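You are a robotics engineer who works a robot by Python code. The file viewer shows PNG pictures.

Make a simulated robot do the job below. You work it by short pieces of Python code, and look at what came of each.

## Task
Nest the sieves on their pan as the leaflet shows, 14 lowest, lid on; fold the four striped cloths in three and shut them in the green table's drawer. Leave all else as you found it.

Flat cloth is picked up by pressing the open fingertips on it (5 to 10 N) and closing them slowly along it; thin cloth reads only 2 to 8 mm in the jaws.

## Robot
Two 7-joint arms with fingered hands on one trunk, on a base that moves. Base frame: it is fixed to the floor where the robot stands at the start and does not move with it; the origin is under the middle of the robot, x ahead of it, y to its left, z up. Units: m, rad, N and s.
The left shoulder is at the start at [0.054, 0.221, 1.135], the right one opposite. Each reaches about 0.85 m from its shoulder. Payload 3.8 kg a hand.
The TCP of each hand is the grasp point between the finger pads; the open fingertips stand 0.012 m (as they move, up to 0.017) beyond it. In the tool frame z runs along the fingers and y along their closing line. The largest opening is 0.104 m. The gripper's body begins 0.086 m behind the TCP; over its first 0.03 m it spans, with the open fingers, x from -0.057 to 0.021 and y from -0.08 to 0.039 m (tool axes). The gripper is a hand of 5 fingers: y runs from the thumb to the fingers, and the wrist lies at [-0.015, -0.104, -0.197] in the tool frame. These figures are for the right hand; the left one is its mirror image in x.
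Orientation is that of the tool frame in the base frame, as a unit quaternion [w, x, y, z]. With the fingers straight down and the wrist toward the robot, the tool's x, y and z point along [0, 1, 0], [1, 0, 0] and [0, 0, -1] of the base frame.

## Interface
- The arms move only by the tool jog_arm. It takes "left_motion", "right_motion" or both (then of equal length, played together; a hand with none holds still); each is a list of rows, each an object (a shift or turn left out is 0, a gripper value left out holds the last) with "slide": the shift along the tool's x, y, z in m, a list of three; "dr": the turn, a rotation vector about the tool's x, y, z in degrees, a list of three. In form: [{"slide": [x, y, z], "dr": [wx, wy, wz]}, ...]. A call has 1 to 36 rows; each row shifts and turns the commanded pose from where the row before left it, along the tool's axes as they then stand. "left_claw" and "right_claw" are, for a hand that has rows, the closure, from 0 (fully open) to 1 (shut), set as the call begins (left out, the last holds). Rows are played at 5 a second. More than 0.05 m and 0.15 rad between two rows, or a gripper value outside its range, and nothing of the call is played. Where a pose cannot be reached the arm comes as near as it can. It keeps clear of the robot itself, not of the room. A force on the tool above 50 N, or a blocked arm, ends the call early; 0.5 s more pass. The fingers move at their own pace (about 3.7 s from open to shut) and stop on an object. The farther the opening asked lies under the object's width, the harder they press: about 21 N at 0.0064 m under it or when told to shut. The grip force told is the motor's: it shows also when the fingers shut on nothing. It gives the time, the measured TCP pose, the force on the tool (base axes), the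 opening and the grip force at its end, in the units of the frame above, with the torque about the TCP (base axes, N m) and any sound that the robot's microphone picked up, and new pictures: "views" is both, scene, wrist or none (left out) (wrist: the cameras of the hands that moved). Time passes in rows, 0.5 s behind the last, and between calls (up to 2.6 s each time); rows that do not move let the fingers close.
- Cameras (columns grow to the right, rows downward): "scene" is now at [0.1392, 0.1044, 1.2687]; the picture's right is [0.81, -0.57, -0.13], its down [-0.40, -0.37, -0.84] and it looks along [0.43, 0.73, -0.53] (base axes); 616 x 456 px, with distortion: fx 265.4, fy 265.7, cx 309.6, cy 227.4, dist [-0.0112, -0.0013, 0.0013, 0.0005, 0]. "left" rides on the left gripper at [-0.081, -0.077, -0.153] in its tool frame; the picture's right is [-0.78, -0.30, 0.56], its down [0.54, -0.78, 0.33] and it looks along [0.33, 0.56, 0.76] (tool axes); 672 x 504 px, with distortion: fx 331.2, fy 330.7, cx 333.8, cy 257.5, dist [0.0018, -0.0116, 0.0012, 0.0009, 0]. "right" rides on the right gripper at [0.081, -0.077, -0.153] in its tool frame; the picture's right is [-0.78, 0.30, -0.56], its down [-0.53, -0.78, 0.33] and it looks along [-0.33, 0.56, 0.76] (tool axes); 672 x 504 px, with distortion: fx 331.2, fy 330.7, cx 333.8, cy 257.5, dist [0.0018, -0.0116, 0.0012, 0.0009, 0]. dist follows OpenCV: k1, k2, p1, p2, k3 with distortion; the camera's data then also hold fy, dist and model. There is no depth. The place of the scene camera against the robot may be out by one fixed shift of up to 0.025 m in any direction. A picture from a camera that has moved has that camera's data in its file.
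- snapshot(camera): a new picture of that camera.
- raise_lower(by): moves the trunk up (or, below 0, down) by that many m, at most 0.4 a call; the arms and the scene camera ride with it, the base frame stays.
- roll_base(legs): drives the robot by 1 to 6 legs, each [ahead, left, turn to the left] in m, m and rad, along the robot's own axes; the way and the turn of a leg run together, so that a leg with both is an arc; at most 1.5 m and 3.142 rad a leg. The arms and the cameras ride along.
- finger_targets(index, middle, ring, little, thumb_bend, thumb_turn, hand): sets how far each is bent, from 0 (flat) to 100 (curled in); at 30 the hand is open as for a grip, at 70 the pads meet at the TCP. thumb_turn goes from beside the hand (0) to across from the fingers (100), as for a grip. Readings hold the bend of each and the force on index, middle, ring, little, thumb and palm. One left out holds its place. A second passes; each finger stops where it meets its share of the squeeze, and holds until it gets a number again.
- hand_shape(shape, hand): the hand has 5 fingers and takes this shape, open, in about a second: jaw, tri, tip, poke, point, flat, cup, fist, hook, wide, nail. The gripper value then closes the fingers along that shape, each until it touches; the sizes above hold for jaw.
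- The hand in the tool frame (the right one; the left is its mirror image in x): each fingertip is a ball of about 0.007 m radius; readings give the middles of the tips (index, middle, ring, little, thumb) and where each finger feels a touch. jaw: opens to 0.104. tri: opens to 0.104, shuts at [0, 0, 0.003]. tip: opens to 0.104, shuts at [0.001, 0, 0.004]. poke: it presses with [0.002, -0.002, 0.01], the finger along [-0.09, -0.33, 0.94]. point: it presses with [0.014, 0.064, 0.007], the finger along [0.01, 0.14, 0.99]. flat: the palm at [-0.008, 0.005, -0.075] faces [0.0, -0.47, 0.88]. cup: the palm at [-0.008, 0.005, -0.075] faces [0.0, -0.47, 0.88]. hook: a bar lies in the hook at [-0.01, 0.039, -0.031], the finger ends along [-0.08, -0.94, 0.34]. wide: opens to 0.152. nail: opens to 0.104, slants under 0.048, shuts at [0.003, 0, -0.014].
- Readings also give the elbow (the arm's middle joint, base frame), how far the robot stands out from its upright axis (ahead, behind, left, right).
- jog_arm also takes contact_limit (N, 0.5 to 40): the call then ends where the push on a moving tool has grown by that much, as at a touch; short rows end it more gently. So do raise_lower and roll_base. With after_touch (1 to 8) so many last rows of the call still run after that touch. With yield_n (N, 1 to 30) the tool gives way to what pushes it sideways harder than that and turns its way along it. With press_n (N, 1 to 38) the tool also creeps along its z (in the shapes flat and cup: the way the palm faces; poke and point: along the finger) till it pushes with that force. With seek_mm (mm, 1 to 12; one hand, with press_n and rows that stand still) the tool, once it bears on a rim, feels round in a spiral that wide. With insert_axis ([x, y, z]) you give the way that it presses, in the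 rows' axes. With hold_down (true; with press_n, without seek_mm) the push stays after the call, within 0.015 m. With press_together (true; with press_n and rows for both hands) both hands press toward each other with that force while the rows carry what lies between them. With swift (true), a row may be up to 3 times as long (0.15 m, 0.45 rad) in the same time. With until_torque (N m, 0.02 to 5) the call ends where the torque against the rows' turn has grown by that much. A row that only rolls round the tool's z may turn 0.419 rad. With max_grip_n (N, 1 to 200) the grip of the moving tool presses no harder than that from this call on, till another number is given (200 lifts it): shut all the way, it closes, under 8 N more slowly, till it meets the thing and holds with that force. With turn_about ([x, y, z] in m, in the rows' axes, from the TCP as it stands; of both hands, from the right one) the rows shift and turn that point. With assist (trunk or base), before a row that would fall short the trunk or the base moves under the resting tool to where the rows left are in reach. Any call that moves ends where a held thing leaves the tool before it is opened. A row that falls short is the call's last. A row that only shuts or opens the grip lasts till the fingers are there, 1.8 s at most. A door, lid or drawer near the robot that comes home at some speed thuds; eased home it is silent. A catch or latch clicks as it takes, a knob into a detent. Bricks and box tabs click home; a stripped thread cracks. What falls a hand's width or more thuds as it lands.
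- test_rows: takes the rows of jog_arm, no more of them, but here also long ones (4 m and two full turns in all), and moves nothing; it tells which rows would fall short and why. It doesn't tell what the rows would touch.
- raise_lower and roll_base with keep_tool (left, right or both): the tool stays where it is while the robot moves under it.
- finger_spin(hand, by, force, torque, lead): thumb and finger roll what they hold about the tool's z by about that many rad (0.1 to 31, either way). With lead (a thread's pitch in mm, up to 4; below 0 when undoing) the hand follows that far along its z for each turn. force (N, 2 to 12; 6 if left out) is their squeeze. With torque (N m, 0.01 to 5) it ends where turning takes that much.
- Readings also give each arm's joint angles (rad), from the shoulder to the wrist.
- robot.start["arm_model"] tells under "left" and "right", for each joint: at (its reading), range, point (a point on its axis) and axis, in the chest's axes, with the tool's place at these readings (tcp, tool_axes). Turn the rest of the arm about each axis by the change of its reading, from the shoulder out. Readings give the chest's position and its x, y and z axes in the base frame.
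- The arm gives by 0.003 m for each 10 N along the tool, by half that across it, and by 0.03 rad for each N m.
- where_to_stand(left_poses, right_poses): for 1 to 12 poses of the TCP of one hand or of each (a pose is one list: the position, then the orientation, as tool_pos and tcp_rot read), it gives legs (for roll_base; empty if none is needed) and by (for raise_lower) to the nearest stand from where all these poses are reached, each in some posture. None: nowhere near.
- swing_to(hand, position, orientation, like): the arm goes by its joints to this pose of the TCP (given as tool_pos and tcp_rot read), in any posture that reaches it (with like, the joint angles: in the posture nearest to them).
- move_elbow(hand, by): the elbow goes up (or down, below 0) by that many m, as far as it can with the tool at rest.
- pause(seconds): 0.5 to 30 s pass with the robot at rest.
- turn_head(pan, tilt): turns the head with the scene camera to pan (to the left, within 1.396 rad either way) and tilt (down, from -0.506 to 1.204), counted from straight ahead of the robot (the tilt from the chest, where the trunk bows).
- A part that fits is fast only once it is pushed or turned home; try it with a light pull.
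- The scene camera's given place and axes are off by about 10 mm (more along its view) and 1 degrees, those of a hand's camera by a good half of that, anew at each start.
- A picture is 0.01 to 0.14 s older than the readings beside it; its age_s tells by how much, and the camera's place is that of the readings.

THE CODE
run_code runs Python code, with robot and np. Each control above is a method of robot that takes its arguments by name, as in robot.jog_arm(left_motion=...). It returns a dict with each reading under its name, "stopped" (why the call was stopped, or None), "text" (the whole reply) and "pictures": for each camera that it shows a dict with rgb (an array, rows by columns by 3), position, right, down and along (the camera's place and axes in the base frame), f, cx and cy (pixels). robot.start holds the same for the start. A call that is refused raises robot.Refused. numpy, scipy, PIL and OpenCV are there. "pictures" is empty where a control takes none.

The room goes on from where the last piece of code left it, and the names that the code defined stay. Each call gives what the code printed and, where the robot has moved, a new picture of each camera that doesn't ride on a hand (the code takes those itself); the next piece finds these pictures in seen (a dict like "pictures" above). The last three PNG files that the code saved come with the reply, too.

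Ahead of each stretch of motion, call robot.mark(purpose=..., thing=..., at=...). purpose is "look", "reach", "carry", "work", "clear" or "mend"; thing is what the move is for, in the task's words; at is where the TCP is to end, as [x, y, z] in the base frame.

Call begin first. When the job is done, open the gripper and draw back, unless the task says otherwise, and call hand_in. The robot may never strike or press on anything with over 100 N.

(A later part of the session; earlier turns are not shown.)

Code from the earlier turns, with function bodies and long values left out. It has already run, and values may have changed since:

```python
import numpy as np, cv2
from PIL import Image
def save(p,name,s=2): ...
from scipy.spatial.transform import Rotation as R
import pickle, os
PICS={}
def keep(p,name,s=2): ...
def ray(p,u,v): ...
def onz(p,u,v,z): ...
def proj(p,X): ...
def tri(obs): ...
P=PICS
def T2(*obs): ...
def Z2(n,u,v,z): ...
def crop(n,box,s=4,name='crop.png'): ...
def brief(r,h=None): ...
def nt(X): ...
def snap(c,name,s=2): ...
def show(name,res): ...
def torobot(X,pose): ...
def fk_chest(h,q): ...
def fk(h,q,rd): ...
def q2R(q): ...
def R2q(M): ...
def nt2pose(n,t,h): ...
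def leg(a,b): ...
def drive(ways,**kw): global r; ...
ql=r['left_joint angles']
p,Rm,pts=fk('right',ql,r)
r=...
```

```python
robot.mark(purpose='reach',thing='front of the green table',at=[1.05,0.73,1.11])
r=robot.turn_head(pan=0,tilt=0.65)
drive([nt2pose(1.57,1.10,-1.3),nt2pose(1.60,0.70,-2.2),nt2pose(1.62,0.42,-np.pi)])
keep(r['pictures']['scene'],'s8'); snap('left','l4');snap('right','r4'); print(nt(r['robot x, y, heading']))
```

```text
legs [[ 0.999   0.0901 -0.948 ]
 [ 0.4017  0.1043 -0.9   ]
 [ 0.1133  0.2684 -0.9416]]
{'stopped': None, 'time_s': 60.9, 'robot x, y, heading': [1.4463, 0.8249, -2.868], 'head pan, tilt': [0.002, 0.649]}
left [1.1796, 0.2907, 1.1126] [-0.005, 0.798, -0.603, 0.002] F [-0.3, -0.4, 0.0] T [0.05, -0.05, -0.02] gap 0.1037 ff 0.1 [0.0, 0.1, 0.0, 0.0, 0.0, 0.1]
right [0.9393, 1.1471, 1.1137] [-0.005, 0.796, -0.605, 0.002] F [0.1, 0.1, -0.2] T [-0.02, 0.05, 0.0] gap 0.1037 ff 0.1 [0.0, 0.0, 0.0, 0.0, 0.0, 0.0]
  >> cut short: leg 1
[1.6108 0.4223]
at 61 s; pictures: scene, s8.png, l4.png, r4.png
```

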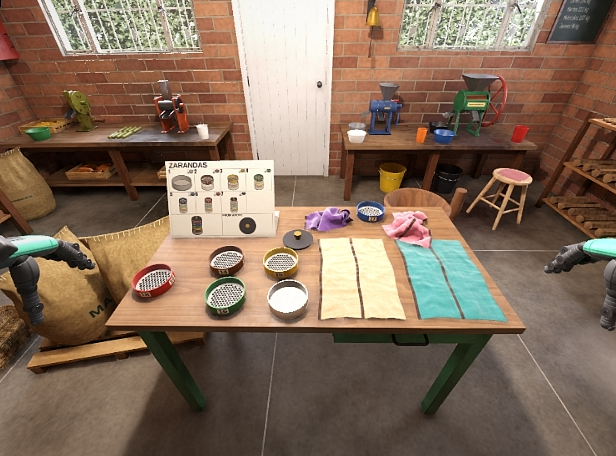

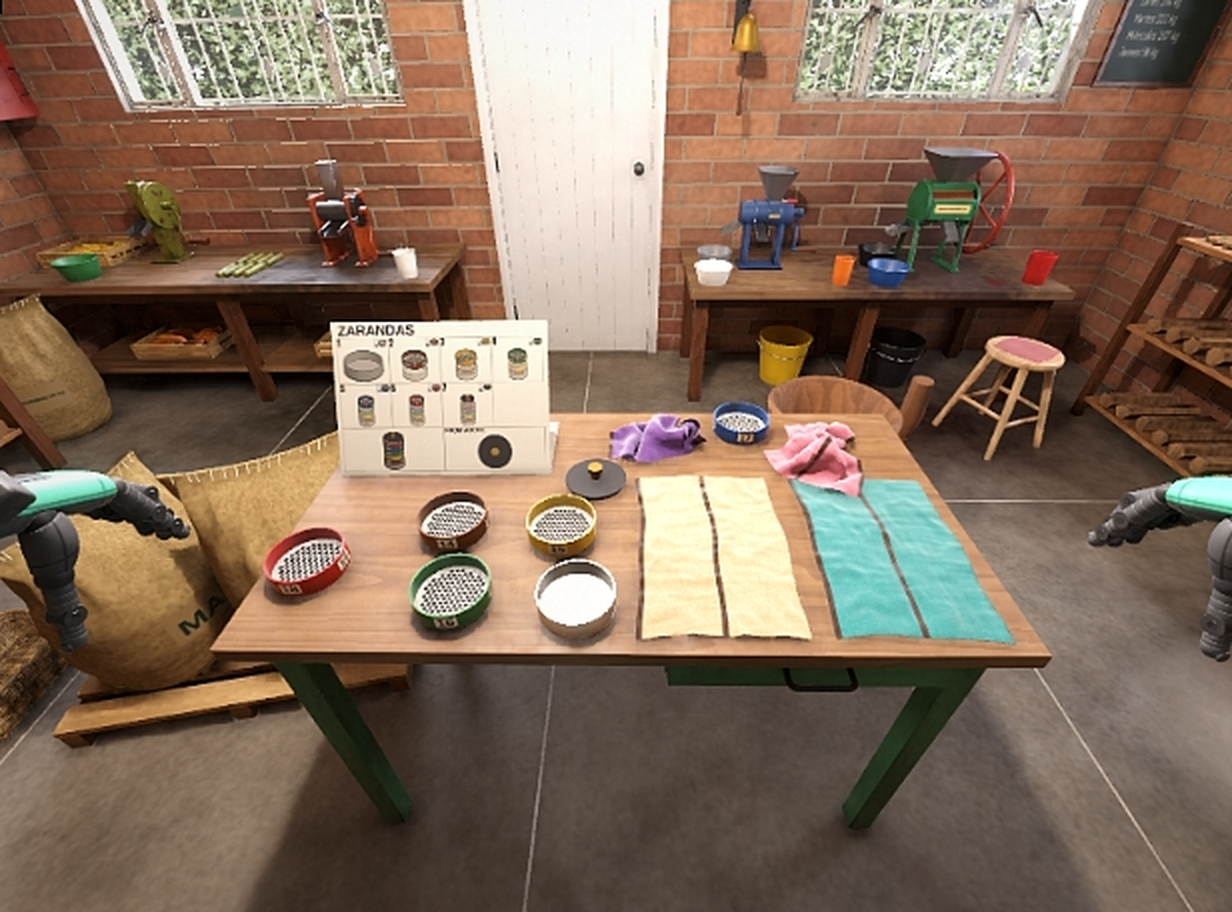

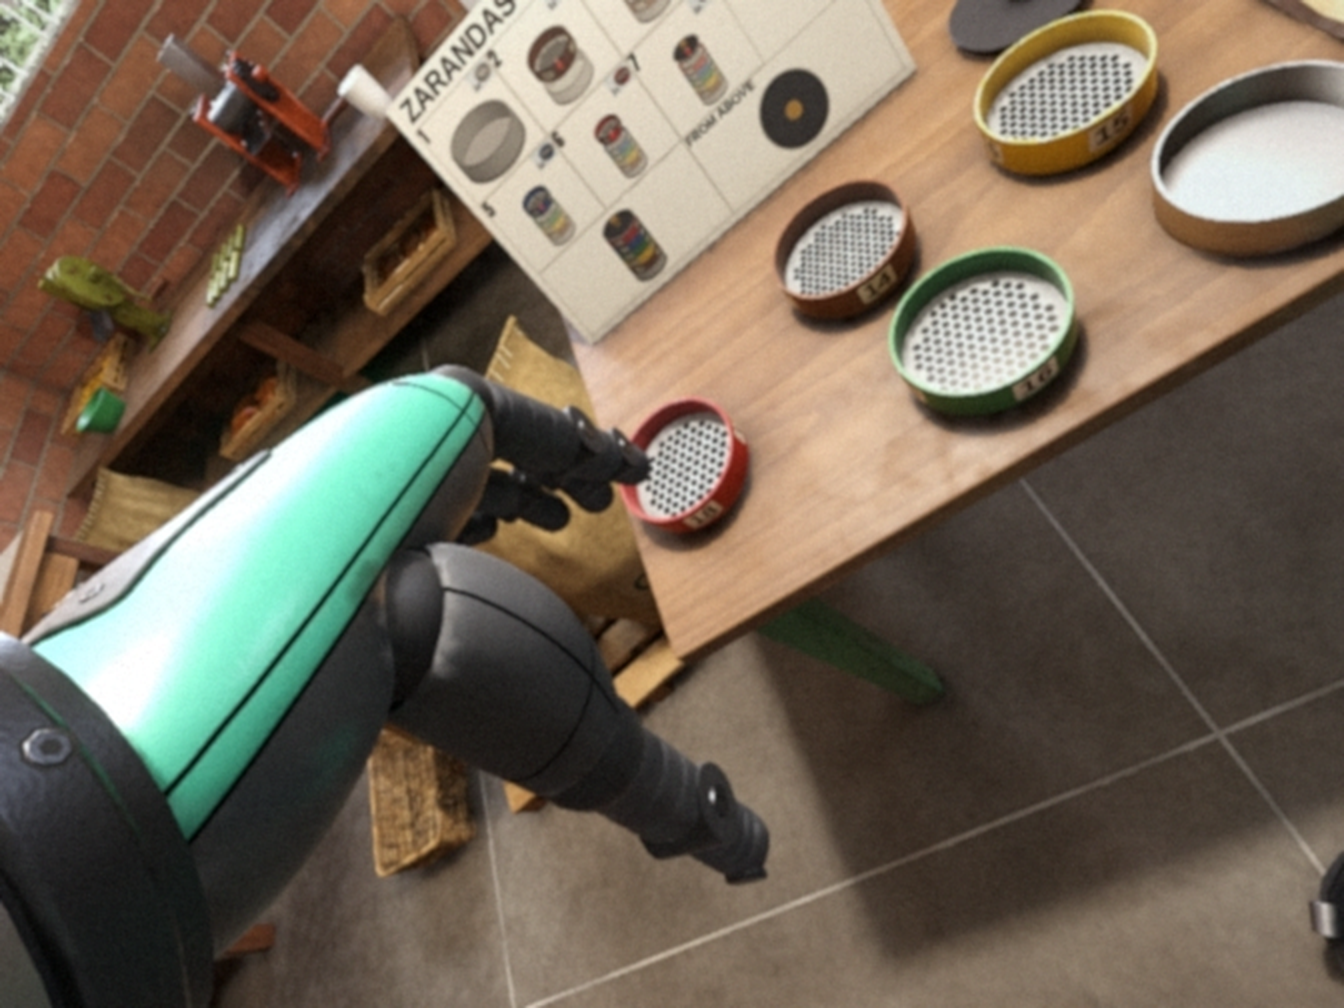

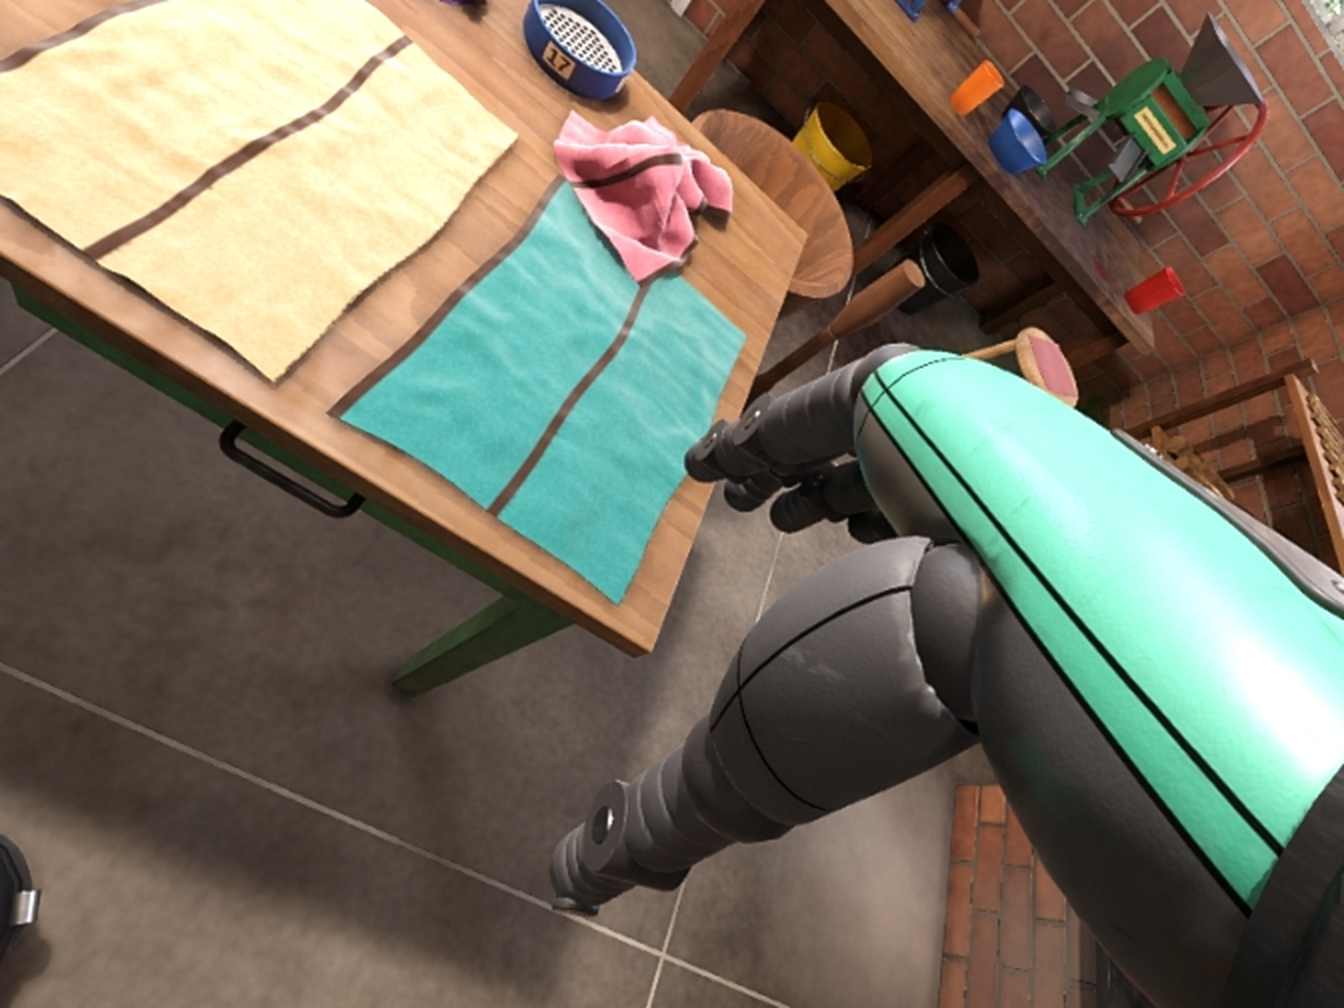

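```python
def snapavg(c,name,n=6,s=2):
    ps=[robot.snapshot(camera=c)['pictures'][c] for _ in range(n)]
    p=dict(ps[-1]); p['rgb']=np.clip(np.mean([q['rgb'].astype(float) for q in ps],0)+.5,0,255).astype(np.uint8)
    print('diff',np.abs(ps[0]['rgb'].astype(float)-ps[-1]['rgb']).mean())
    PICS[name]=p
    with open(name+'.pkl','wb') as f: pickle.dump(p,f)
    if s: save(p,name+'.png',s)
    return p
snapavg('scene','s8',s=0); snapavg('left','l4',s=0)
crop('s8',(155,152,290,245),9,'c1.png')
crop('l4',(180,0,470,180),4,'c2.png')
crop('s8',(290,195,530,350),5,'c3.png')
```

```text
diff 0.9153043593833068
diff 2.6342907533383726
at 61 s; pictures: c1.png, c2.png, c3.png
```

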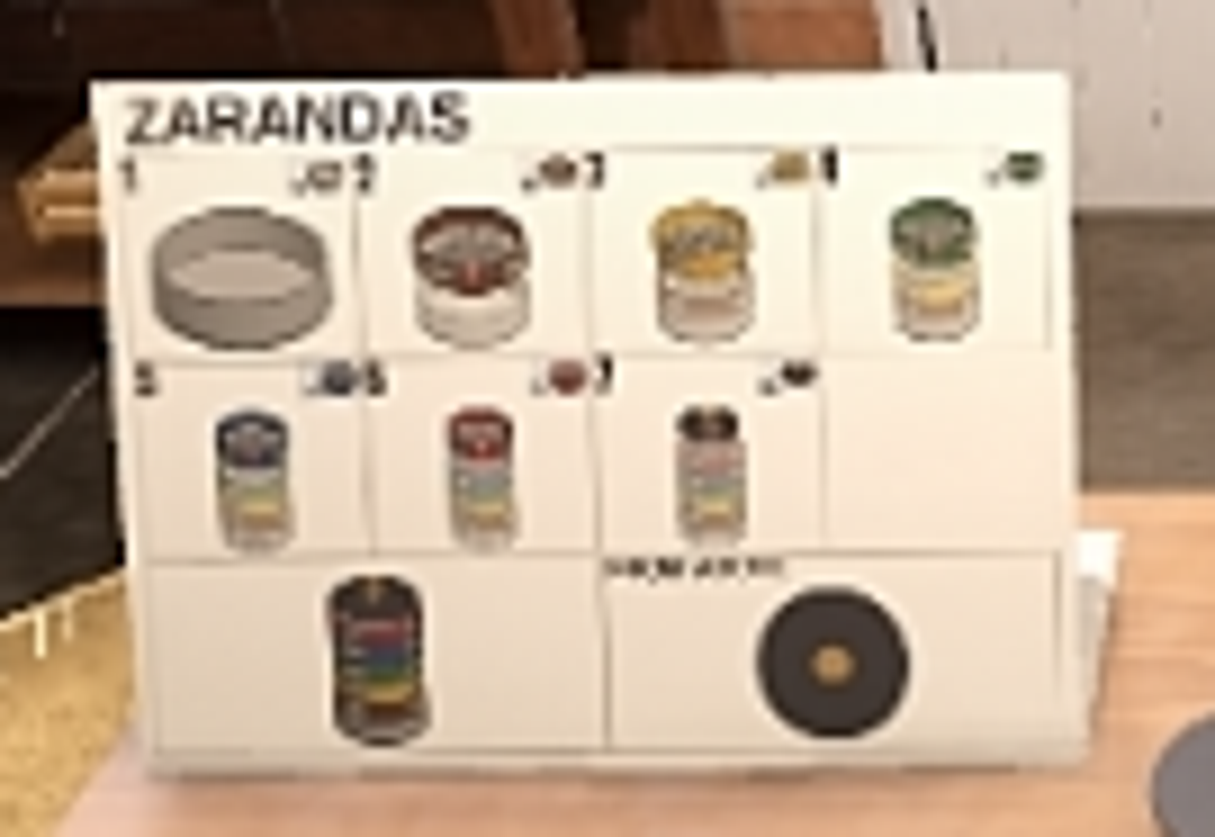

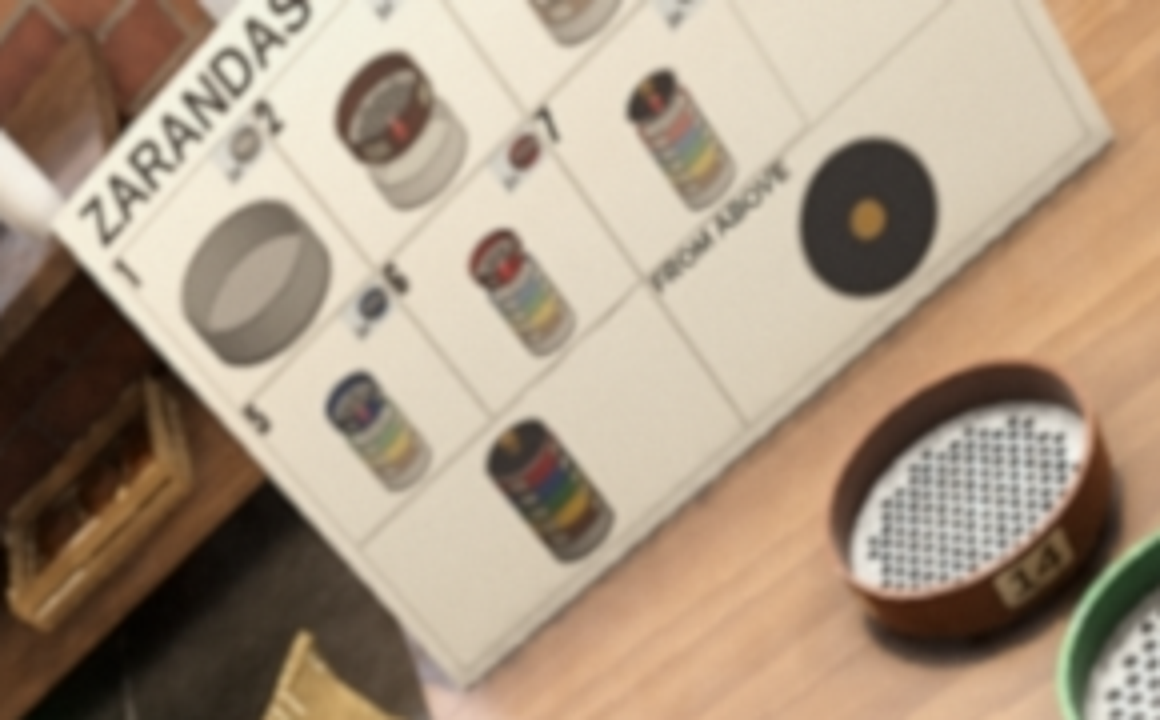

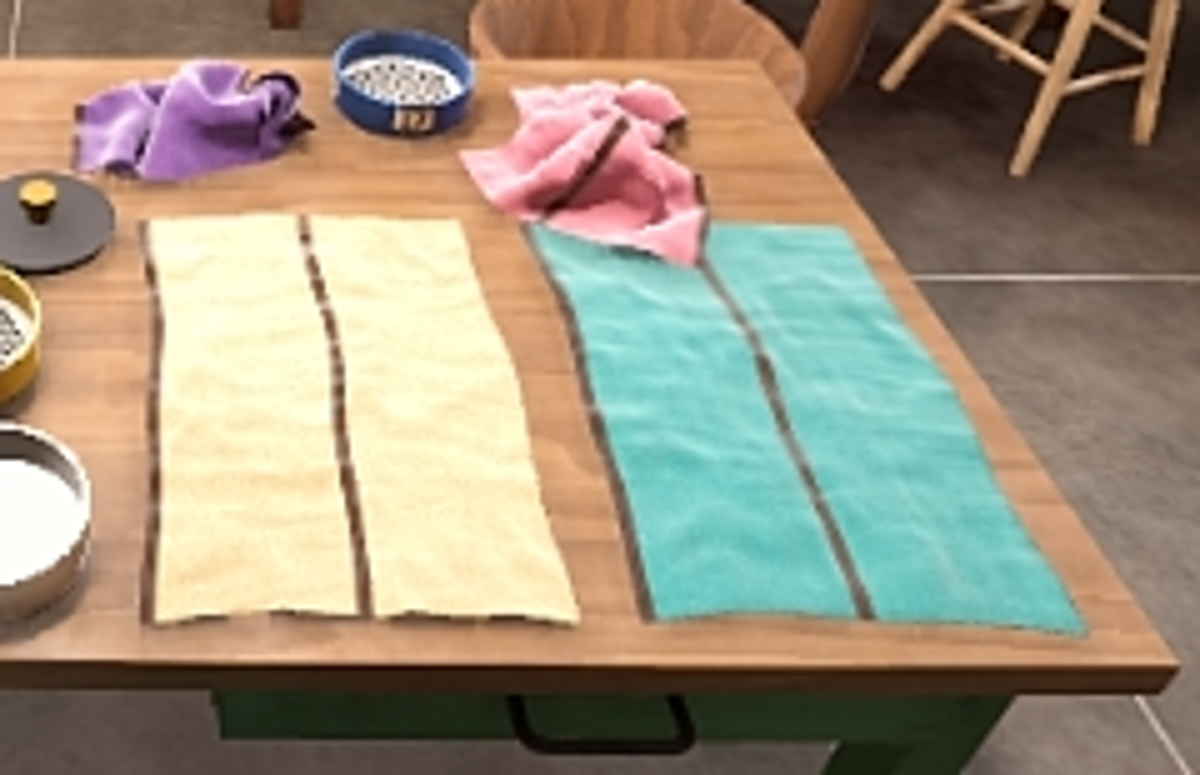

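```python
show('front L',T2(('s8',211,650),('l4',680,656)))
show('front R',T2(('s8',1051,656),('r4',651,650),('s7',766,580),('s4',1060,476)))
show('back R',T2(('s8',881,415),('r4',808,234),('s4',818,515),('s5',852,92)))
show('teal fr',T2(('s8',1014,643),('r4',619,604)))
show('teal fl',T2(('s8',838,638),('r4',329,412)))
show('cream fr',T2(('s8',811,639),('r4',275,382)))
show('cream br',T2(('s8',764,478),('r4',518,136)))
show('leaflet BR',T2(('s8',552,472),('l4',915,71)))
show('leaflet BL',T2(('s8',343,476),('l4',593,343)))
show('handle R',T2(('s8',855,687),('r4',340,512)))
show('handle L',T2(('s8',790,686),('r4',226,446)))
```

```text
front L [1.0672 0.0654 0.737 ] nt [ 1.0479 -0.2132] [0.0102, 0.0102]
front R [0.7763 1.2566 0.8045] nt [1.0753 1.0128] [0.0016, 0.0052, 0.0052, 0.005]
back R [0.176  1.0931 0.8014] nt [0.4531 1.0103] [0.008, 0.018, 0.0054, 0.0136]
teal fr [0.7656 1.2113 0.8074] nt [1.0533 0.9719] [0.0022, 0.0022]
teal fl [0.8345 0.9676 0.8243] nt [1.0568 0.7186] [0.0038, 0.0038]
cream fr [0.8446 0.9325 0.8215] nt [1.0574 0.682 ] [0.0034, 0.0034]
cream br [0.5132 0.8491 0.8285] nt [0.7157 0.6873] [0.0067, 0.0067]
leaflet BR [0.5238 0.4186 0.7422] nt [0.6144 0.2687] [0.0034, 0.0034]
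leaflet BL [ 0.6201 -0.0473  0.7079] nt [ 0.5868 -0.2063] [0.0003, 0.0003]
handle R [0.8466 1.011  0.738 ] nt [1.0796 0.7574] [0.0039, 0.0039]
handle L [0.8663 0.9224 0.73  ] nt [1.0758 0.6667] [0.0028, 0.0028]
at 61 s; pictures: none, as the robot has not moved
```

```python
STAND={'s0':0,'s1':0,'s2':0,'s3':0,'l0':0,'r0':0,'s4':1,'s5':1,'l1':1,'r1':1,'s6':2,'l2':2,'r2':2,'s7':3,'r3':3,'s8':4,'l4':4,'r4':4}
SPOSE=[[-0.0008,-0.0028,0.001],[-0.1971,0.0894,1.598],[-0.6529,0.8718,1.843],[0.372,1.91,-0.09],[1.4463,0.8249,-2.868]]
def projn(p,X):
    X=np.atleast_2d(np.array(X,float))-np.array(p['position'])
    z=X@p['along']; x=X@p['right']/z; y=X@p['down']/z
    k1,k2,p1,p2,k3=p['dist']; r2=x*x+y*y; d=1+k1*r2+k2*r2*r2
    xd=x*d+2*p1*x*y+p2*(r2+2*x*x); yd=y*d+p1*(r2+2*y*y)+2*p2*x*y
    uv=np.stack([p['f']*xd+p['cx'],p['fy']*yd+p['cy']],1)
    uv[(z<0.02)|(r2>3.5)]=-1e4
    return uv
def warp(p,x0,x1,y0,y1,z,res):
    xs=np.arange(x0,x1,res);ys=np.arange(y0,y1,res)
    G=np.stack(np.meshgrid(xs,ys),-1).reshape(-1,2)
    uv=projn(p,np.c_[G,np.full(len(G),z)]).reshape(len(ys),len(xs),2).astype(np.float32)
    im=cv2.remap(p['rgb'],uv[...,0],uv[...,1],cv2.INTER_CUBIC)
    H,W=p['rgb'].shape[:2]
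    m=(uv[...,0]>3)&(uv[...,0]<W-4)&(uv[...,1]>3)&(uv[...,1]<H-4)
    return im,m,uv
sift=cv2.SIFT_create(contrastThreshold=0.012)
def planefeat(p,box,z,res,maxd):
    im,m,uv=warp(p,*box,z,res)
    xs=np.arange(box[0],box[1],res);ys=np.arange(box[2],box[3],res)
    XX,YY=np.meshgrid(xs,ys); m&=np.hypot(XX-p['position'][0],YY-p['position'][1])<maxd
    g=cv2.cvtColor(im,cv2.COLOR_RGB2GRAY); g=cv2.createCLAHE(2.0,(8,8)).apply(g)
    kp,d=sift.detectAndCompute(g,cv2.erode(m.astype(np.uint8),np.ones((9,9))))
    if not kp: return None
    xy=np.array([k.pt for k in kp]); ang=np.array([k.angle for k in kp]); sz=np.array([k.size for k in kp])
    Wp=np.c_[box[0]+xy[:,0]*res,box[2]+xy[:,1]*res,np.full(len(xy),z)]
    return Wp,projn(p,Wp),d,ang,sz
def pmatch(a,b,rad,ratio=0.7):
    if a is None or b is None or len(b[0])<2: return []
    ms=cv2.BFMatcher().knnMatch(a[2],b[2],k=2); out=[]
    for m,n in ms:
        i,j=m.queryIdx,m.trainIdx
        if m.distance<ratio*n.distance and np.linalg.norm(a[0][i]-b[0][j])<rad and abs((a[3][i]-b[3][j]+180)%360-180)<15 and 0.7<a[4][i]/b[4][j]<1.4:
            out.append((a[1][i],b[1][j]))
    return out
names=list(STAND)
FF={n:planefeat(P[n],(-1.6,2.6,-1.2,3.0),0,0.005,2.0) for n in names}
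FT={n:planefeat(P[n],(0.1,1.15,-0.15,1.35),0.80,0.002,1.2) for n in names}
MF=[];MT=[]
for i,a in enumerate(names):
    for b in names[i+1:]:
        f=pmatch(FF[a],FF[b],0.12); t=pmatch(FT[a],FT[b],0.06)
        if len(f)>=4: MF.append((a,b,np.array([x[0] for x in f]),np.array([x[1] for x in f])))
        if len(t)>=4: MT.append((a,b,np.array([x[0] for x in t]),np.array([x[1] for x in t])))
print([(a,b,len(u)) for a,b,u,v in MF]);print([(a,b,len(u)) for a,b,u,v in MT])
```

```text
[('s0', 's3', 62), ('s1', 's2', 137), ('s1', 's8', 19), ('s1', 'l4', 18), ('s2', 's8', 13), ('s2', 'l4', 12), ('s4', 's5', 182), ('s4', 'l1', 43), ('s4', 'r1', 151), ('s4', 's6', 26), ('s4', 'r2', 26), ('s5', 'l1', 13), ('s5', 'r1', 134), ('s5', 's6', 22), ('s5', 'r2', 14), ('l1', 'r1', 75), ('l1', 's6', 37), ('l1', 'l2', 7), ('l1', 'r2', 15), ('r1', 's6', 171), ('r1', 'l2', 13), ('r1', 'r2', 108), ('r1', 'r3', 6), ('r1', 's8', 4), ('r1', 'r4', 4), ('s6', 'l2', 29), ('s6', 'r2', 295), ('s6', 'r3', 8), ('s6', 's8', 5), ('s6', 'r4', 9), ('l2', 'r2', 71), ('r2', 'r4', 4), ('s7', 'r3', 230), ('r3', 'r4', 4), ('s8', 'l4', 18), ('s8', 'r4', 12)]
[('s0', 's1', 38), ('s0', 's3', 85), ('s0', 'l0', 7), ('s0', 's4', 11), ('s0', 's5', 13), ('s0', 'r1', 4), ('s1', 's3', 28), ('s1', 'l0', 5), ('s3', 'l0', 12), ('s3', 's4', 10), ('s3', 's5', 11), ('s4', 's5', 163), ('s4', 'r1', 11), ('s4', 's8', 6), ('s5', 'r1', 9), ('s5', 'r4', 8), ('s8', 'l4', 31), ('s8', 'r4', 47)]
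at 61 s; pictures: none, as the robot has not moved
```

```python
from scipy.optimize import least_squares
def undist(p,uv):
    K=np.array([[p['f'],0,p['cx']],[0,p['fy'],p['cy']],[0,0,1.]])
    return cv2.undistortPoints(np.asarray(uv,float).reshape(-1,1,2),K,np.array(p['dist'],float))[:,0]
def Rz(a): return np.array([[np.cos(a),-np.sin(a),0],[np.sin(a),np.cos(a),0],[0,0,1]])
CI={'s':0,'l':1,'r':2}
def corr(p,kind,x,head,st=None):
    C=np.array([p['right'],p['down'],p['along']],float).T
    U,_,Vt=np.linalg.svd(C);C=U@Vt
    k=CI[kind]; e=x[6*k:6*k+6]
    o=np.array(p['position'],float)+C@e[3:]; C=C@R.from_rotvec(e[:3]).as_matrix()
    if kind=='s': o=o+Rz(head)@x[18:21]
    if st is not None:
        d=x[22+3*st:25+3*st]; c=np.r_[SPOSE[st][:2],0]
        o=Rz(d[2])@(o-c)+c+np.r_[d[:2],0]; C=Rz(d[2])@C
    return o,C
def prep(M): return [(a,b,undist(P[a],u),undist(P[b],v)) for a,b,u,v in M]
MFp,MTp=prep(MF),prep(MT)
def res(x):
    cams={n:corr(P[n],n[0],x,SPOSE[STAND[n]][2],STAND[n]) for n in names}
    out=[]
    for M,z in ((MFp,0),(MTp,x[21])):
        for a,b,u,v in M:
            oa,Ca=cams[a];ob,Cb=cams[b]
            d=np.c_[u,np.ones(len(u))]@Ca.T; X=oa+d*((z-oa[2])/d[:,2])[:,None]
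            c=(X-ob)@Cb; e=(c[:,:2]/c[:,2:]-v)*P[b]['f']
            out.append((e*min(1,np.sqrt(40/len(u)))).ravel())
    e=np.concatenate(out); e=np.sign(e)*np.sqrt(2*np.log1p(e*e/1.0)/2*1.0)
    sig=np.r_[[.012]*3,.008,.008,.012,[.007]*3,[.005]*3,[.007]*3,[.005]*3,[.012]*3]
    return np.r_[e/0.7,x[:21]/sig,x[22:]/np.tile([.003,.003,.003],5)*np.r_[[1]*12,[10]*3]]
x0=np.zeros(37);x0[21]=0.8
def res_soft(x): 
    return res(x)
sol=least_squares(res,x0,x_scale=0.01); X=sol.x
print(sol.cost,len(sol.fun),np.median(np.abs(sol.fun)))
print(X[:18].reshape(3,6));print(X[18:21],X[21]);print(X[22:].reshape(-1,3))
print(np.sqrt(np.diag(np.linalg.inv(sol.jac.T@sol.jac))))
```

```text
3981.334336541846 5028 0.4578746271191515
[[ 0.0106 -0.0137  0.      0.0025  0.0119 -0.0226]
 [ 0.0128 -0.0007 -0.0115 -0.01    0.0108 -0.0049]
 [ 0.011  -0.0055 -0.0041 -0.0041  0.0108  0.0126]]
[-0.0092 -0.0006 -0.0004] 0.7969693536983001
[[ 0.0059 -0.012  -0.0049]
 [ 0.0013 -0.0002  0.001 ]
 [-0.0031  0.0013  0.0011]
 [-0.0088  0.0114  0.0026]
 [ 0.     -0.     -0.0002]]
[0.0003 0.0004 0.0002 0.0004 0.0006 0.0003 0.0005 0.0005 0.0005 0.0014
 0.001  0.0012 0.0005 0.0005 0.0003 0.0011 0.0012 0.0014 0.0011 0.0011
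 0.0016 0.0012 0.0018 0.0022 0.0008 0.0016 0.0014 0.0008 0.0017 0.0015
 0.0009 0.0018 0.0019 0.0014 0.0003 0.0003 0.0003]
at 61 s; pictures: none, as the robot has not moved
```

```python
XC=X.copy()
def cal(p,kind,head,st=None):
    o,C=corr(p,kind,XC,head,st); q=dict(p); q.update(position=o,right=C[:,0],down=C[:,1],along=C[:,2]); return q
PC={n:cal(P[n],n[0],SPOSE[STAND[n]][2],STAND[n]) for n in names}
def TC(*obs): return tri([(PC[n],u/2,v/2) for n,u,v in obs])
pts={}
for k,obs in {'front L':(('s8',211,650),('l4',680,656),('s1',622,387)),
'front R':(('s8',1051,656),('r4',651,650),('s7',766,580),('s4',1060,476)),
'back R':(('s8',881,415),('r4',808,234),('s4',818,515),('s5',852,92)),
'teal fr':(('s8',1014,643),('r4',619,604)),'teal fl':(('s8',838,638),('r4',329,412)),
'cream fr':(('s8',811,639),('r4',275,382)),'cream br':(('s8',764,478),('r4',518,136)),
'leaflet BR':(('s8',552,472),('l4',915,71)),'leaflet BL':(('s8',343,476),('l4',593,343)),
'leaflet base':(('s0',737,611),('l0',975,572),('s1',272,700)),
'handle R':(('s8',855,687),('r4',340,512)),'handle L':(('s8',790,686),('r4',226,446))}.items():
    pts[k]=TC(*obs); show(k,pts[k])
for n,u,v in [('s8',211,650),('l4',680,656),('s8',1051,656),('r4',651,650),('s8',881,415),('r4',808,234),('s1',729,672)]:
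    print(n,onz(PC[n],u/2,v/2,0.797))
```

```text
front L [1.1005 0.097  0.7917] nt [ 1.0882 -0.1913] [0.0091, 0.0096, 0.0021]
front R [0.7766 1.2631 0.7897] nt [1.0773 1.019 ] [0.0076, 0.009, 0.0105, 0.0111]
back R [0.1767 1.0922 0.7967] nt [0.4536 1.0093] [0.0067, 0.0104, 0.0044, 0.0029]
teal fr [0.7763 1.2126 0.8041] nt [1.064  0.9703] [0.0077, 0.0077]
teal fl [0.8385 0.9718 0.8083] nt [1.0617 0.7216] [0.0077, 0.0077]
cream fr [0.848  0.9359 0.8038] nt [1.0616 0.6845] [0.0071, 0.0071]
cream br [0.5125 0.847  0.8151] nt [0.7144 0.6855] [0.0053, 0.0053]
leaflet BR [0.5495 0.4124 0.7648] nt [0.6376 0.2561] [0.0063, 0.0063]
leaflet BL [ 0.686  -0.011   0.7686] nt [ 0.6599 -0.1883] [0.0073, 0.0073]
leaflet base [0.4151 0.3641 0.8021] nt [0.4953 0.2442] [0.0018, 0.0029, 0.0018]
handle R [0.8494 1.0151 0.7184] nt [1.0834 0.7606] [0.0086, 0.0086]
handle L [0.8685 0.9244 0.7069] nt [1.0784 0.668 ] [0.0071, 0.0071]
s8 [1.1084 0.1145 0.797 ]
l4 [1.0966 0.0901 0.797 ]
s8 [0.7872 1.2643 0.797 ]
r4 [0.773  1.2555 0.797 ]
s8 [0.188  1.0943 0.797 ]
r4 [0.1547 1.0923 0.797 ]
s1 [ 0.4861 -0.069   0.797 ]
at 61 s; pictures: none, as the robot has not moved
```

```python
def corr(p,kind,x,head,st=None):
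    C=np.array([p['right'],p['down'],p['along']],float).T
    U,_,Vt=np.linalg.svd(C);C=U@Vt
    k=CI[kind]; e=x[6*k:6*k+6]
    o=np.array(p['position'],float)+C@e[3:]; C=C@R.from_rotvec(e[:3]).as_matrix()
    if kind=='s': o=o+Rz(head)@x[18:21]+x[37:40]
    if st is not None:
        d=x[22+3*st:25+3*st]; c=np.r_[SPOSE[st][:2],0]
        o=Rz(d[2])@(o-c)+c+np.r_[d[:2],0]; C=Rz(d[2])@C
    return o,C
def res(x,c=1.0,raw=False):
    cams={n:corr(P[n],n[0],x,SPOSE[STAND[n]][2],STAND[n]) for n in names}
    out=[];rr=[]
    for M,z in ((MFp,0),(MTp,x[21])):
        for a,b,u,v in M:
            oa,Ca=cams[a];ob,Cb=cams[b]
            d=np.c_[u,np.ones(len(u))]@Ca.T; Xx=oa+d*((z-oa[2])/d[:,2])[:,None]
            cc=(Xx-ob)@Cb; e=(cc[:,:2]/cc[:,2:]-v)*P[b]['f']
            rr.append((a,b,len(u),round(float(np.median(np.linalg.norm(e,axis=1))),2)))
            nn=np.linalg.norm(e,axis=1,keepdims=True)+1e-9
            e=e/nn*c*np.sqrt(np.log1p(nn*nn/c/c))
            out.append((e*min(1,np.sqrt(40/len(u)))).ravel())
    if raw: return rr
    e=np.concatenate(out)
    sig=np.r_[[.012]*3,.008,.008,.012,[.007]*3,[.005]*3,[.007]*3,[.005]*3,[.012]*3]
    return np.r_[e/0.7,x[:21]/sig,x[22:37]/np.tile([.002,.002,.002],5)*np.r_[[1]*12,[10]*3],x[37:]/.012]
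x=np.zeros(40);x[21]=0.8
for c in [6,3,1.5,0.8]:
    sol=least_squares(res,x,x_scale=0.01,args=(c,)); x=sol.x; print(sol.cost)
X=x
print(X[:18].reshape(3,6));print(X[18:21],X[21],X[37:]);print(X[22:37].reshape(-1,3))
print(res(X,raw=True))
```

```text
11684.169442104918
5475.520752758791
2361.2627525623056
1067.2676862106616
[[ 0.0088 -0.0109  0.0007  0.0027  0.0112 -0.0225]
 [ 0.0091 -0.0066 -0.0047 -0.004   0.0043 -0.0089]
 [ 0.0063 -0.0082 -0.0033 -0.0024  0.0052  0.0066]]
[-0.0025  0.0022  0.0038] 0.8023155532863162 [-0.0041 -0.0138  0.0038]
[[-0.0003 -0.0066 -0.0022]
 [-0.0001  0.0003  0.0009]
 [-0.0033  0.004   0.0012]
 [-0.0012  0.0027  0.0014]
 [ 0.     -0.     -0.    ]]
[('s0', 's3', 62, 15.66), ('s1', 's2', 137, 9.36), ('s1', 's8', 19, 0.41), ('s1', 'l4', 18, 0.45), ('s2', 's8', 13, 0.37), ('s2', 'l4', 12, 0.37), ('s4', 's5', 182, 4.44), ('s4', 'l1', 43, 0.71), ('s4', 'r1', 151, 0.51), ('s4', 's6', 26, 0.42), ('s4', 'r2', 26, 0.76), ('s5', 'l1', 13, 0.7), ('s5', 'r1', 134, 0.4), ('s5', 's6', 22, 0.47), ('s5', 'r2', 14, 0.61), ('l1', 'r1', 75, 0.69), ('l1', 's6', 37, 0.62), ('l1', 'l2', 7, 1.52), ('l1', 'r2', 15, 0.76), ('r1', 's6', 171, 0.28), ('r1', 'l2', 13, 0.6), ('r1', 'r2', 108, 0.38), ('r1', 'r3', 6, 0.48), ('r1', 's8', 4, 0.4), ('r1', 'r4', 4, 2.52), ('s6', 'l2', 29, 0.97), ('s6', 'r2', 295, 0.44), ('s6', 'r3', 8, 0.56), ('s6', 's8', 5, 0.66), ('s6', 'r4', 9, 2.14), ('l2', 'r2', 71, 0.84), ('r2', 'r4', 4, 1.64), ('s7', 'r3', 230, 0.59), ('r3', 'r4', 4, 2.16), ('s8', 'l4', 18, 0.47), ('s8', 'r4', 12, 2.04), ('s0', 's1', 38, 0.63), ('s0', 's3', 85, 1.01), ('s0', 'l0', 7, 3.89), ('s0', 's4', 11, 0.92), ('s0', 's5', 13, 0.54), ('s0', 'r1', 4, 1.27), ('s1', 's3', 28, 0.68), ('s1', 'l0', 5, 1.62), ('s3', 'l0', 12, 2.19), ('s3', 's4', 10, 0.56), ('s3', 's5', 11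, 0.68), ('s4', 's5', 163, 0.47), ('s4', 'r1', 11, 1.15), ('s4', 's8', 6, 1.62), ('s5', 'r1', 9, 0.66), ('s5', 'r4', 8, 1.61), ('s8', 'l4', 31, 2.92), ('s8', 'r4', 47, 1.61)]
at 61 s; pictures: none, as the robot has not moved
```

```python
XC=X.copy()
PC={n:cal(P[n],n[0],SPOSE[STAND[n]][2],STAND[n]) for n in names}
for k,obs in {'front L':(('s8',211,650),('l4',680,656),('s1',622,387)),
'front R':(('s8',1051,656),('r4',651,650),('s7',766,580),('s4',1060,476)),
'back R':(('s8',881,415),('r4',808,234),('s4',818,515),('s5',852,92)),
'teal fr':(('s8',1014,643),('r4',619,604)),'cream br':(('s8',764,478),('r4',518,136)),
'leaflet BR':(('s8',552,472),('l4',915,71)),'leaflet BL':(('s8',343,476),('l4',593,343)),
'leaflet base':(('s0',737,611),('l0',975,572),('s1',272,700)),
'handle R':(('s8',855,687),('r4',340,512)),'handle L':(('s8',790,686),('r4',226,446))}.items():
    pts[k]=TC(*obs); show(k,pts[k])
a,b=pts['front L'][0],pts['front R'][0]
ang=np.arctan2(a[1]-b[1],a[0]-b[0])-np.pi/2; print(ang)
WO=np.r_[(a[:2]+b[:2])/2,0]; WR=Rz(ang)
def toW(p): return (np.array(p,float)-WO)@WR
def fromW(p): return np.array(p,float)@WR.T+WO
def camW(p):
    q=dict(p); q['position']=toW(p['position'])
    for k in ['right','down','along']: q[k]=np.array(p[k])@WR
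    return q
PW={n:camW(PC[n]) for n in names}
ZT=0.802
def top(p,box=(-0.1,0.7,-0.65,0.65),z=None,res=0.001,name='top.png',grid=0.05,marks=None):
    z=ZT if z is None else z
    im,m,uv=warp(p,*box,z,res)   # rows=y, cols=x
    im=np.ascontiguousarray(im.transpose(1,0,2)[::-1,::-1]); H,Wd=im.shape[:2]
    def px(x,y): return (int(round(Wd-1-(y-box[2])/res)),int(round(H-1-(x-box[0])/res)))
    if grid:
        for x in np.arange(np.ceil(box[0]/grid)*grid,box[1],grid):
            for y in np.arange(np.ceil(box[2]/grid)*grid,box[3],grid):
                cv2.drawMarker(im,px(x,y),(0,0,255),cv2.MARKER_CROSS,7,1)
            cv2.putText(im,'%.2f'%x,(2,px(x,0)[1]+4),0,0.42,(255,255,0),1)
        for y in np.arange(np.ceil(box[2]/grid)*grid,box[3],grid):
            cv2.putText(im,'%.2f'%y,(px(0,y)[0]-18,12),0,0.42,(255,255,0),1)
    for mk in (marks or []): cv2.circle(im,px(mk[0],mk[1]),int(mk[2]/res) if len(mk)>2 else 4,(255,0,255),1)
    if name: Image.fromarray(im).save(name)
    return im
top(PW['s8'],name='t1.png'); top(PW['r4'],name='t2.png'); top(PW['l4'],name='t3.png')
print(toW(np.r_[r['robot x, y, heading'][:2],0]),r['robot x, y, heading'][2]-ang)
for k in pts: print(k,toW(pts[k][0]))
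```

```text
front L [1.0954 0.0936 0.8   ] nt [ 1.0824 -0.1933] [0.0004, 0.0011, 0.001]
front R [0.7759 1.2509 0.8013] nt [1.0735 1.0074] [0.0005, 0.0023, 0.0043, 0.0056]
back R [0.1717 1.0846 0.8021] nt [0.4468 1.0032] [0.0034, 0.0078, 0.0039, 0.0013]
teal fr [0.7642 1.2083 0.7988] nt [1.0512 0.9693] [0.0001, 0.0001]
cream br [0.4878 0.8331 0.8046] nt [0.687  0.6784] [0.0006, 0.0006]
leaflet BR [0.5756 0.4145 0.7931] nt [0.6634 0.2513] [0.0019, 0.0019]
leaflet BL [0.7092 0.0126 0.8021] nt [ 0.6883 -0.1715] [0.0006, 0.0006]
leaflet base [0.4123 0.3622 0.8044] nt [0.4921 0.2432] [0.0013, 0.0011, 0.0007]
handle R [0.8411 1.0057 0.7157] nt [1.073  0.7536] [0.001, 0.001]
handle L [0.861  0.9134 0.7051] nt [1.0683 0.6594] [0.0005, 0.0005]
-2.8722403808806014
[-0.5329 -0.0113  0.    ] 0.004240380880601524
front L [0.     0.6003 0.8   ]
front R [-0.     -0.6003  0.8013]
back R [ 0.6266 -0.6008  0.8021]
teal fr [ 0.0226 -0.5624  0.7988]
teal fl [ 0.0139 -0.3146  0.8083]
cream fr [ 0.0143 -0.2775  0.8038]
cream br [ 0.3888 -0.2742  0.8046]
leaflet BR [0.4156 0.1527 0.7931]
leaflet BL [0.3938 0.5756 0.8021]
leaflet base [0.587  0.1595 0.8044]
handle R [ 0.0024 -0.3465  0.7157]
handle L [ 0.0077 -0.2524  0.7051]
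at 61 s; pictures: t1.png, t2.png, t3.png
```

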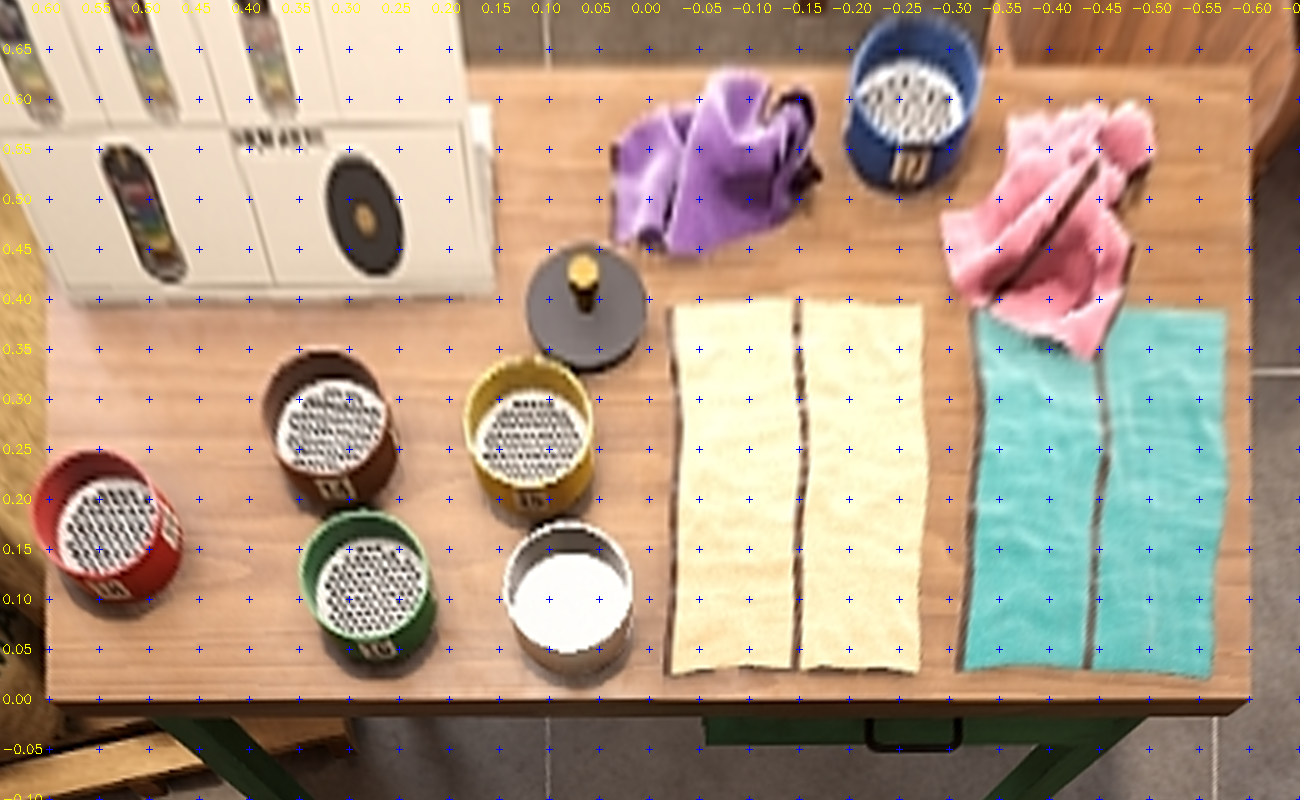

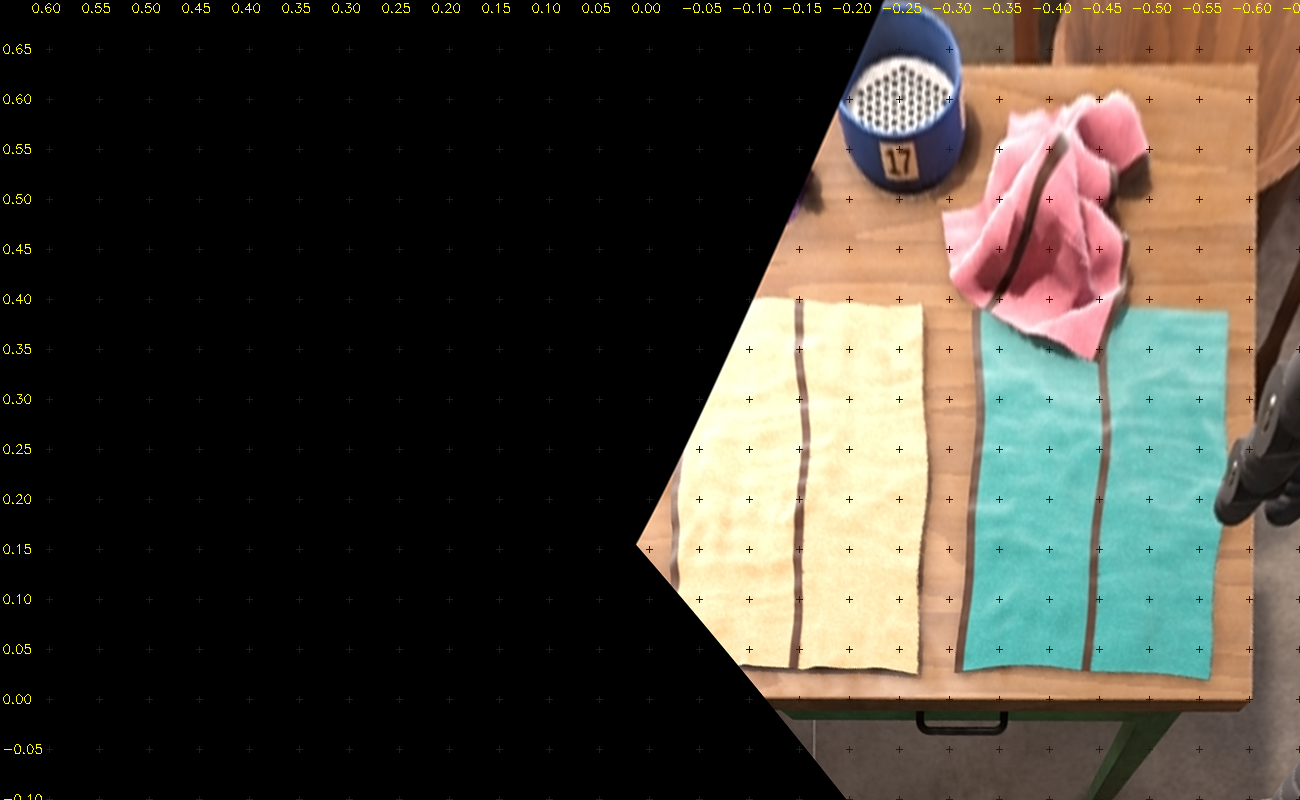

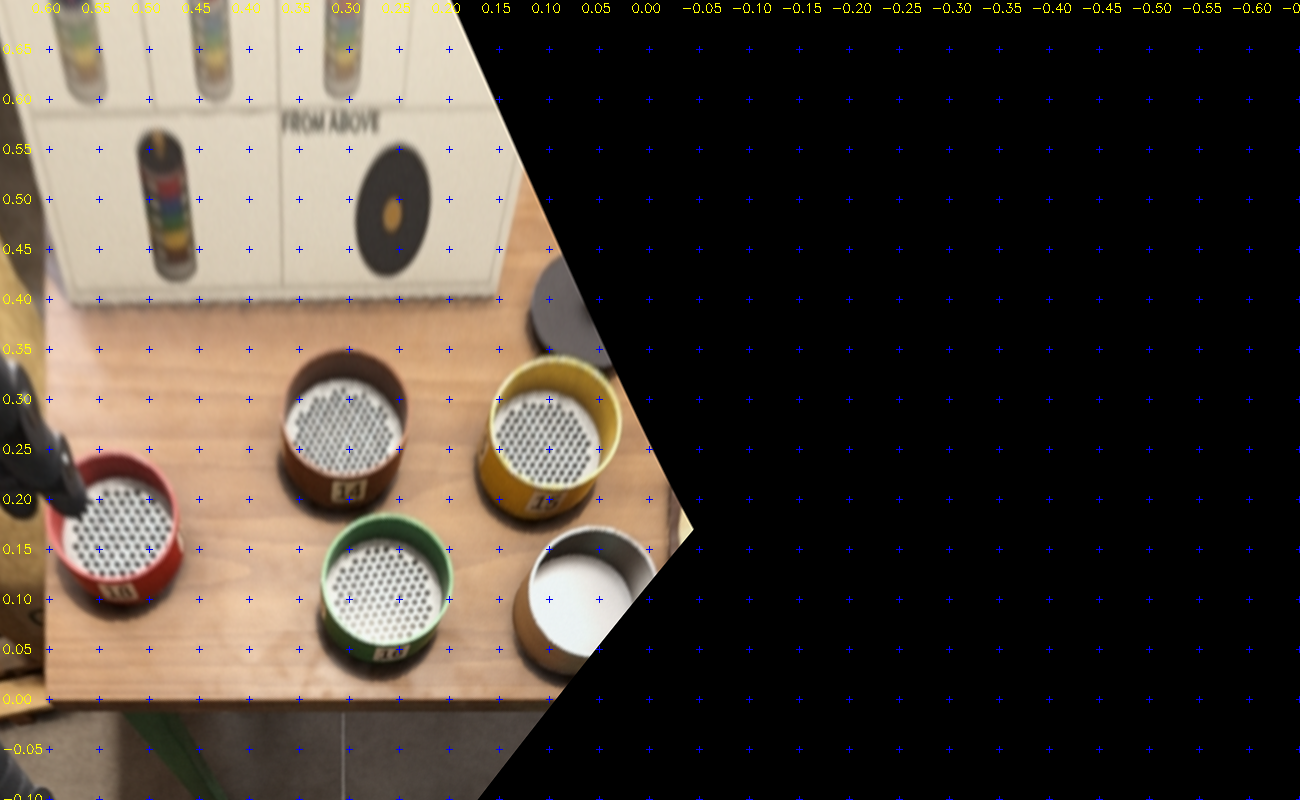

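```python
def circ(c,rad,n=120,nrm=None):
    a=np.linspace(0,2*np.pi,n); pts=np.c_[rad*np.cos(a),rad*np.sin(a),np.zeros(n)]
    if nrm is not None: pts=pts@R.from_rotvec([nrm[0],nrm[1],0]).as_matrix().T
    return pts+np.array(c)
def zoom(p,box,s,curves=(),name='z.png',dots=(),gamma=1.0,ticks=True):
    box=[int(b) for b in box]
    a=p['rgb']
    if gamma!=1: a=(255*(a/255.)**gamma).astype(np.uint8)
    im=Image.fromarray(a).crop(box); im=np.array(im.resize((im.width*s,im.height*s),Image.BICUBIC))
    cols=[(255,0,255),(0,255,255),(255,255,0),(0,255,0),(255,0,0),(0,0,255)]
    for i,cv_ in enumerate(curves):
        uv=(projn(p,cv_)+0.5-np.array(box[:2]))*s-0.5
        for q in uv:
            if abs(q).max()<5000: cv2.circle(im,(int(round(q[0])),int(round(q[1]))),1,cols[i%6],-1)
    for i,d in enumerate(dots):
        q=(projn(p,d)[0]+0.5-np.array(box[:2]))*s-0.5
        if abs(q).max()<5000: cv2.drawMarker(im,(int(round(q[0])),int(round(q[1]))),cols[i%6],cv2.MARKER_CROSS,12,1)
    if ticks:
        st=10 if s>=5 else (20 if s>=3 else 50)
        for u in range((box[0]//st+1)*st,box[2],st):
            x_=int((u+.5-box[0])*s); cv2.line(im,(x_,0),(x_,6),(0,255,255),1); cv2.putText(im,str(u),(x_-12,17),0,0.38,(0,255,255),1)
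        for v in range((box[1]//st+1)*st,box[3],st):
            y_=int((v+.5-box[1])*s); cv2.line(im,(0,y_),(6,y_),(0,255,255),1); cv2.putText(im,str(v),(8,y_+4),0,0.38,(0,255,255),1)
    if name: Image.fromarray(im).save(name)
    return im
zoom(PW['l4'],(375,0,672,225),4,name='z1.png')
zoom(PW['r4'],(245,0,335,65),10,name='z2.png')
zoom(PW['l0'],(180,75,350,285),5,name='z3.png')
```

```text
at 61 s; pictures: z1.png, z2.png, z3.png
```

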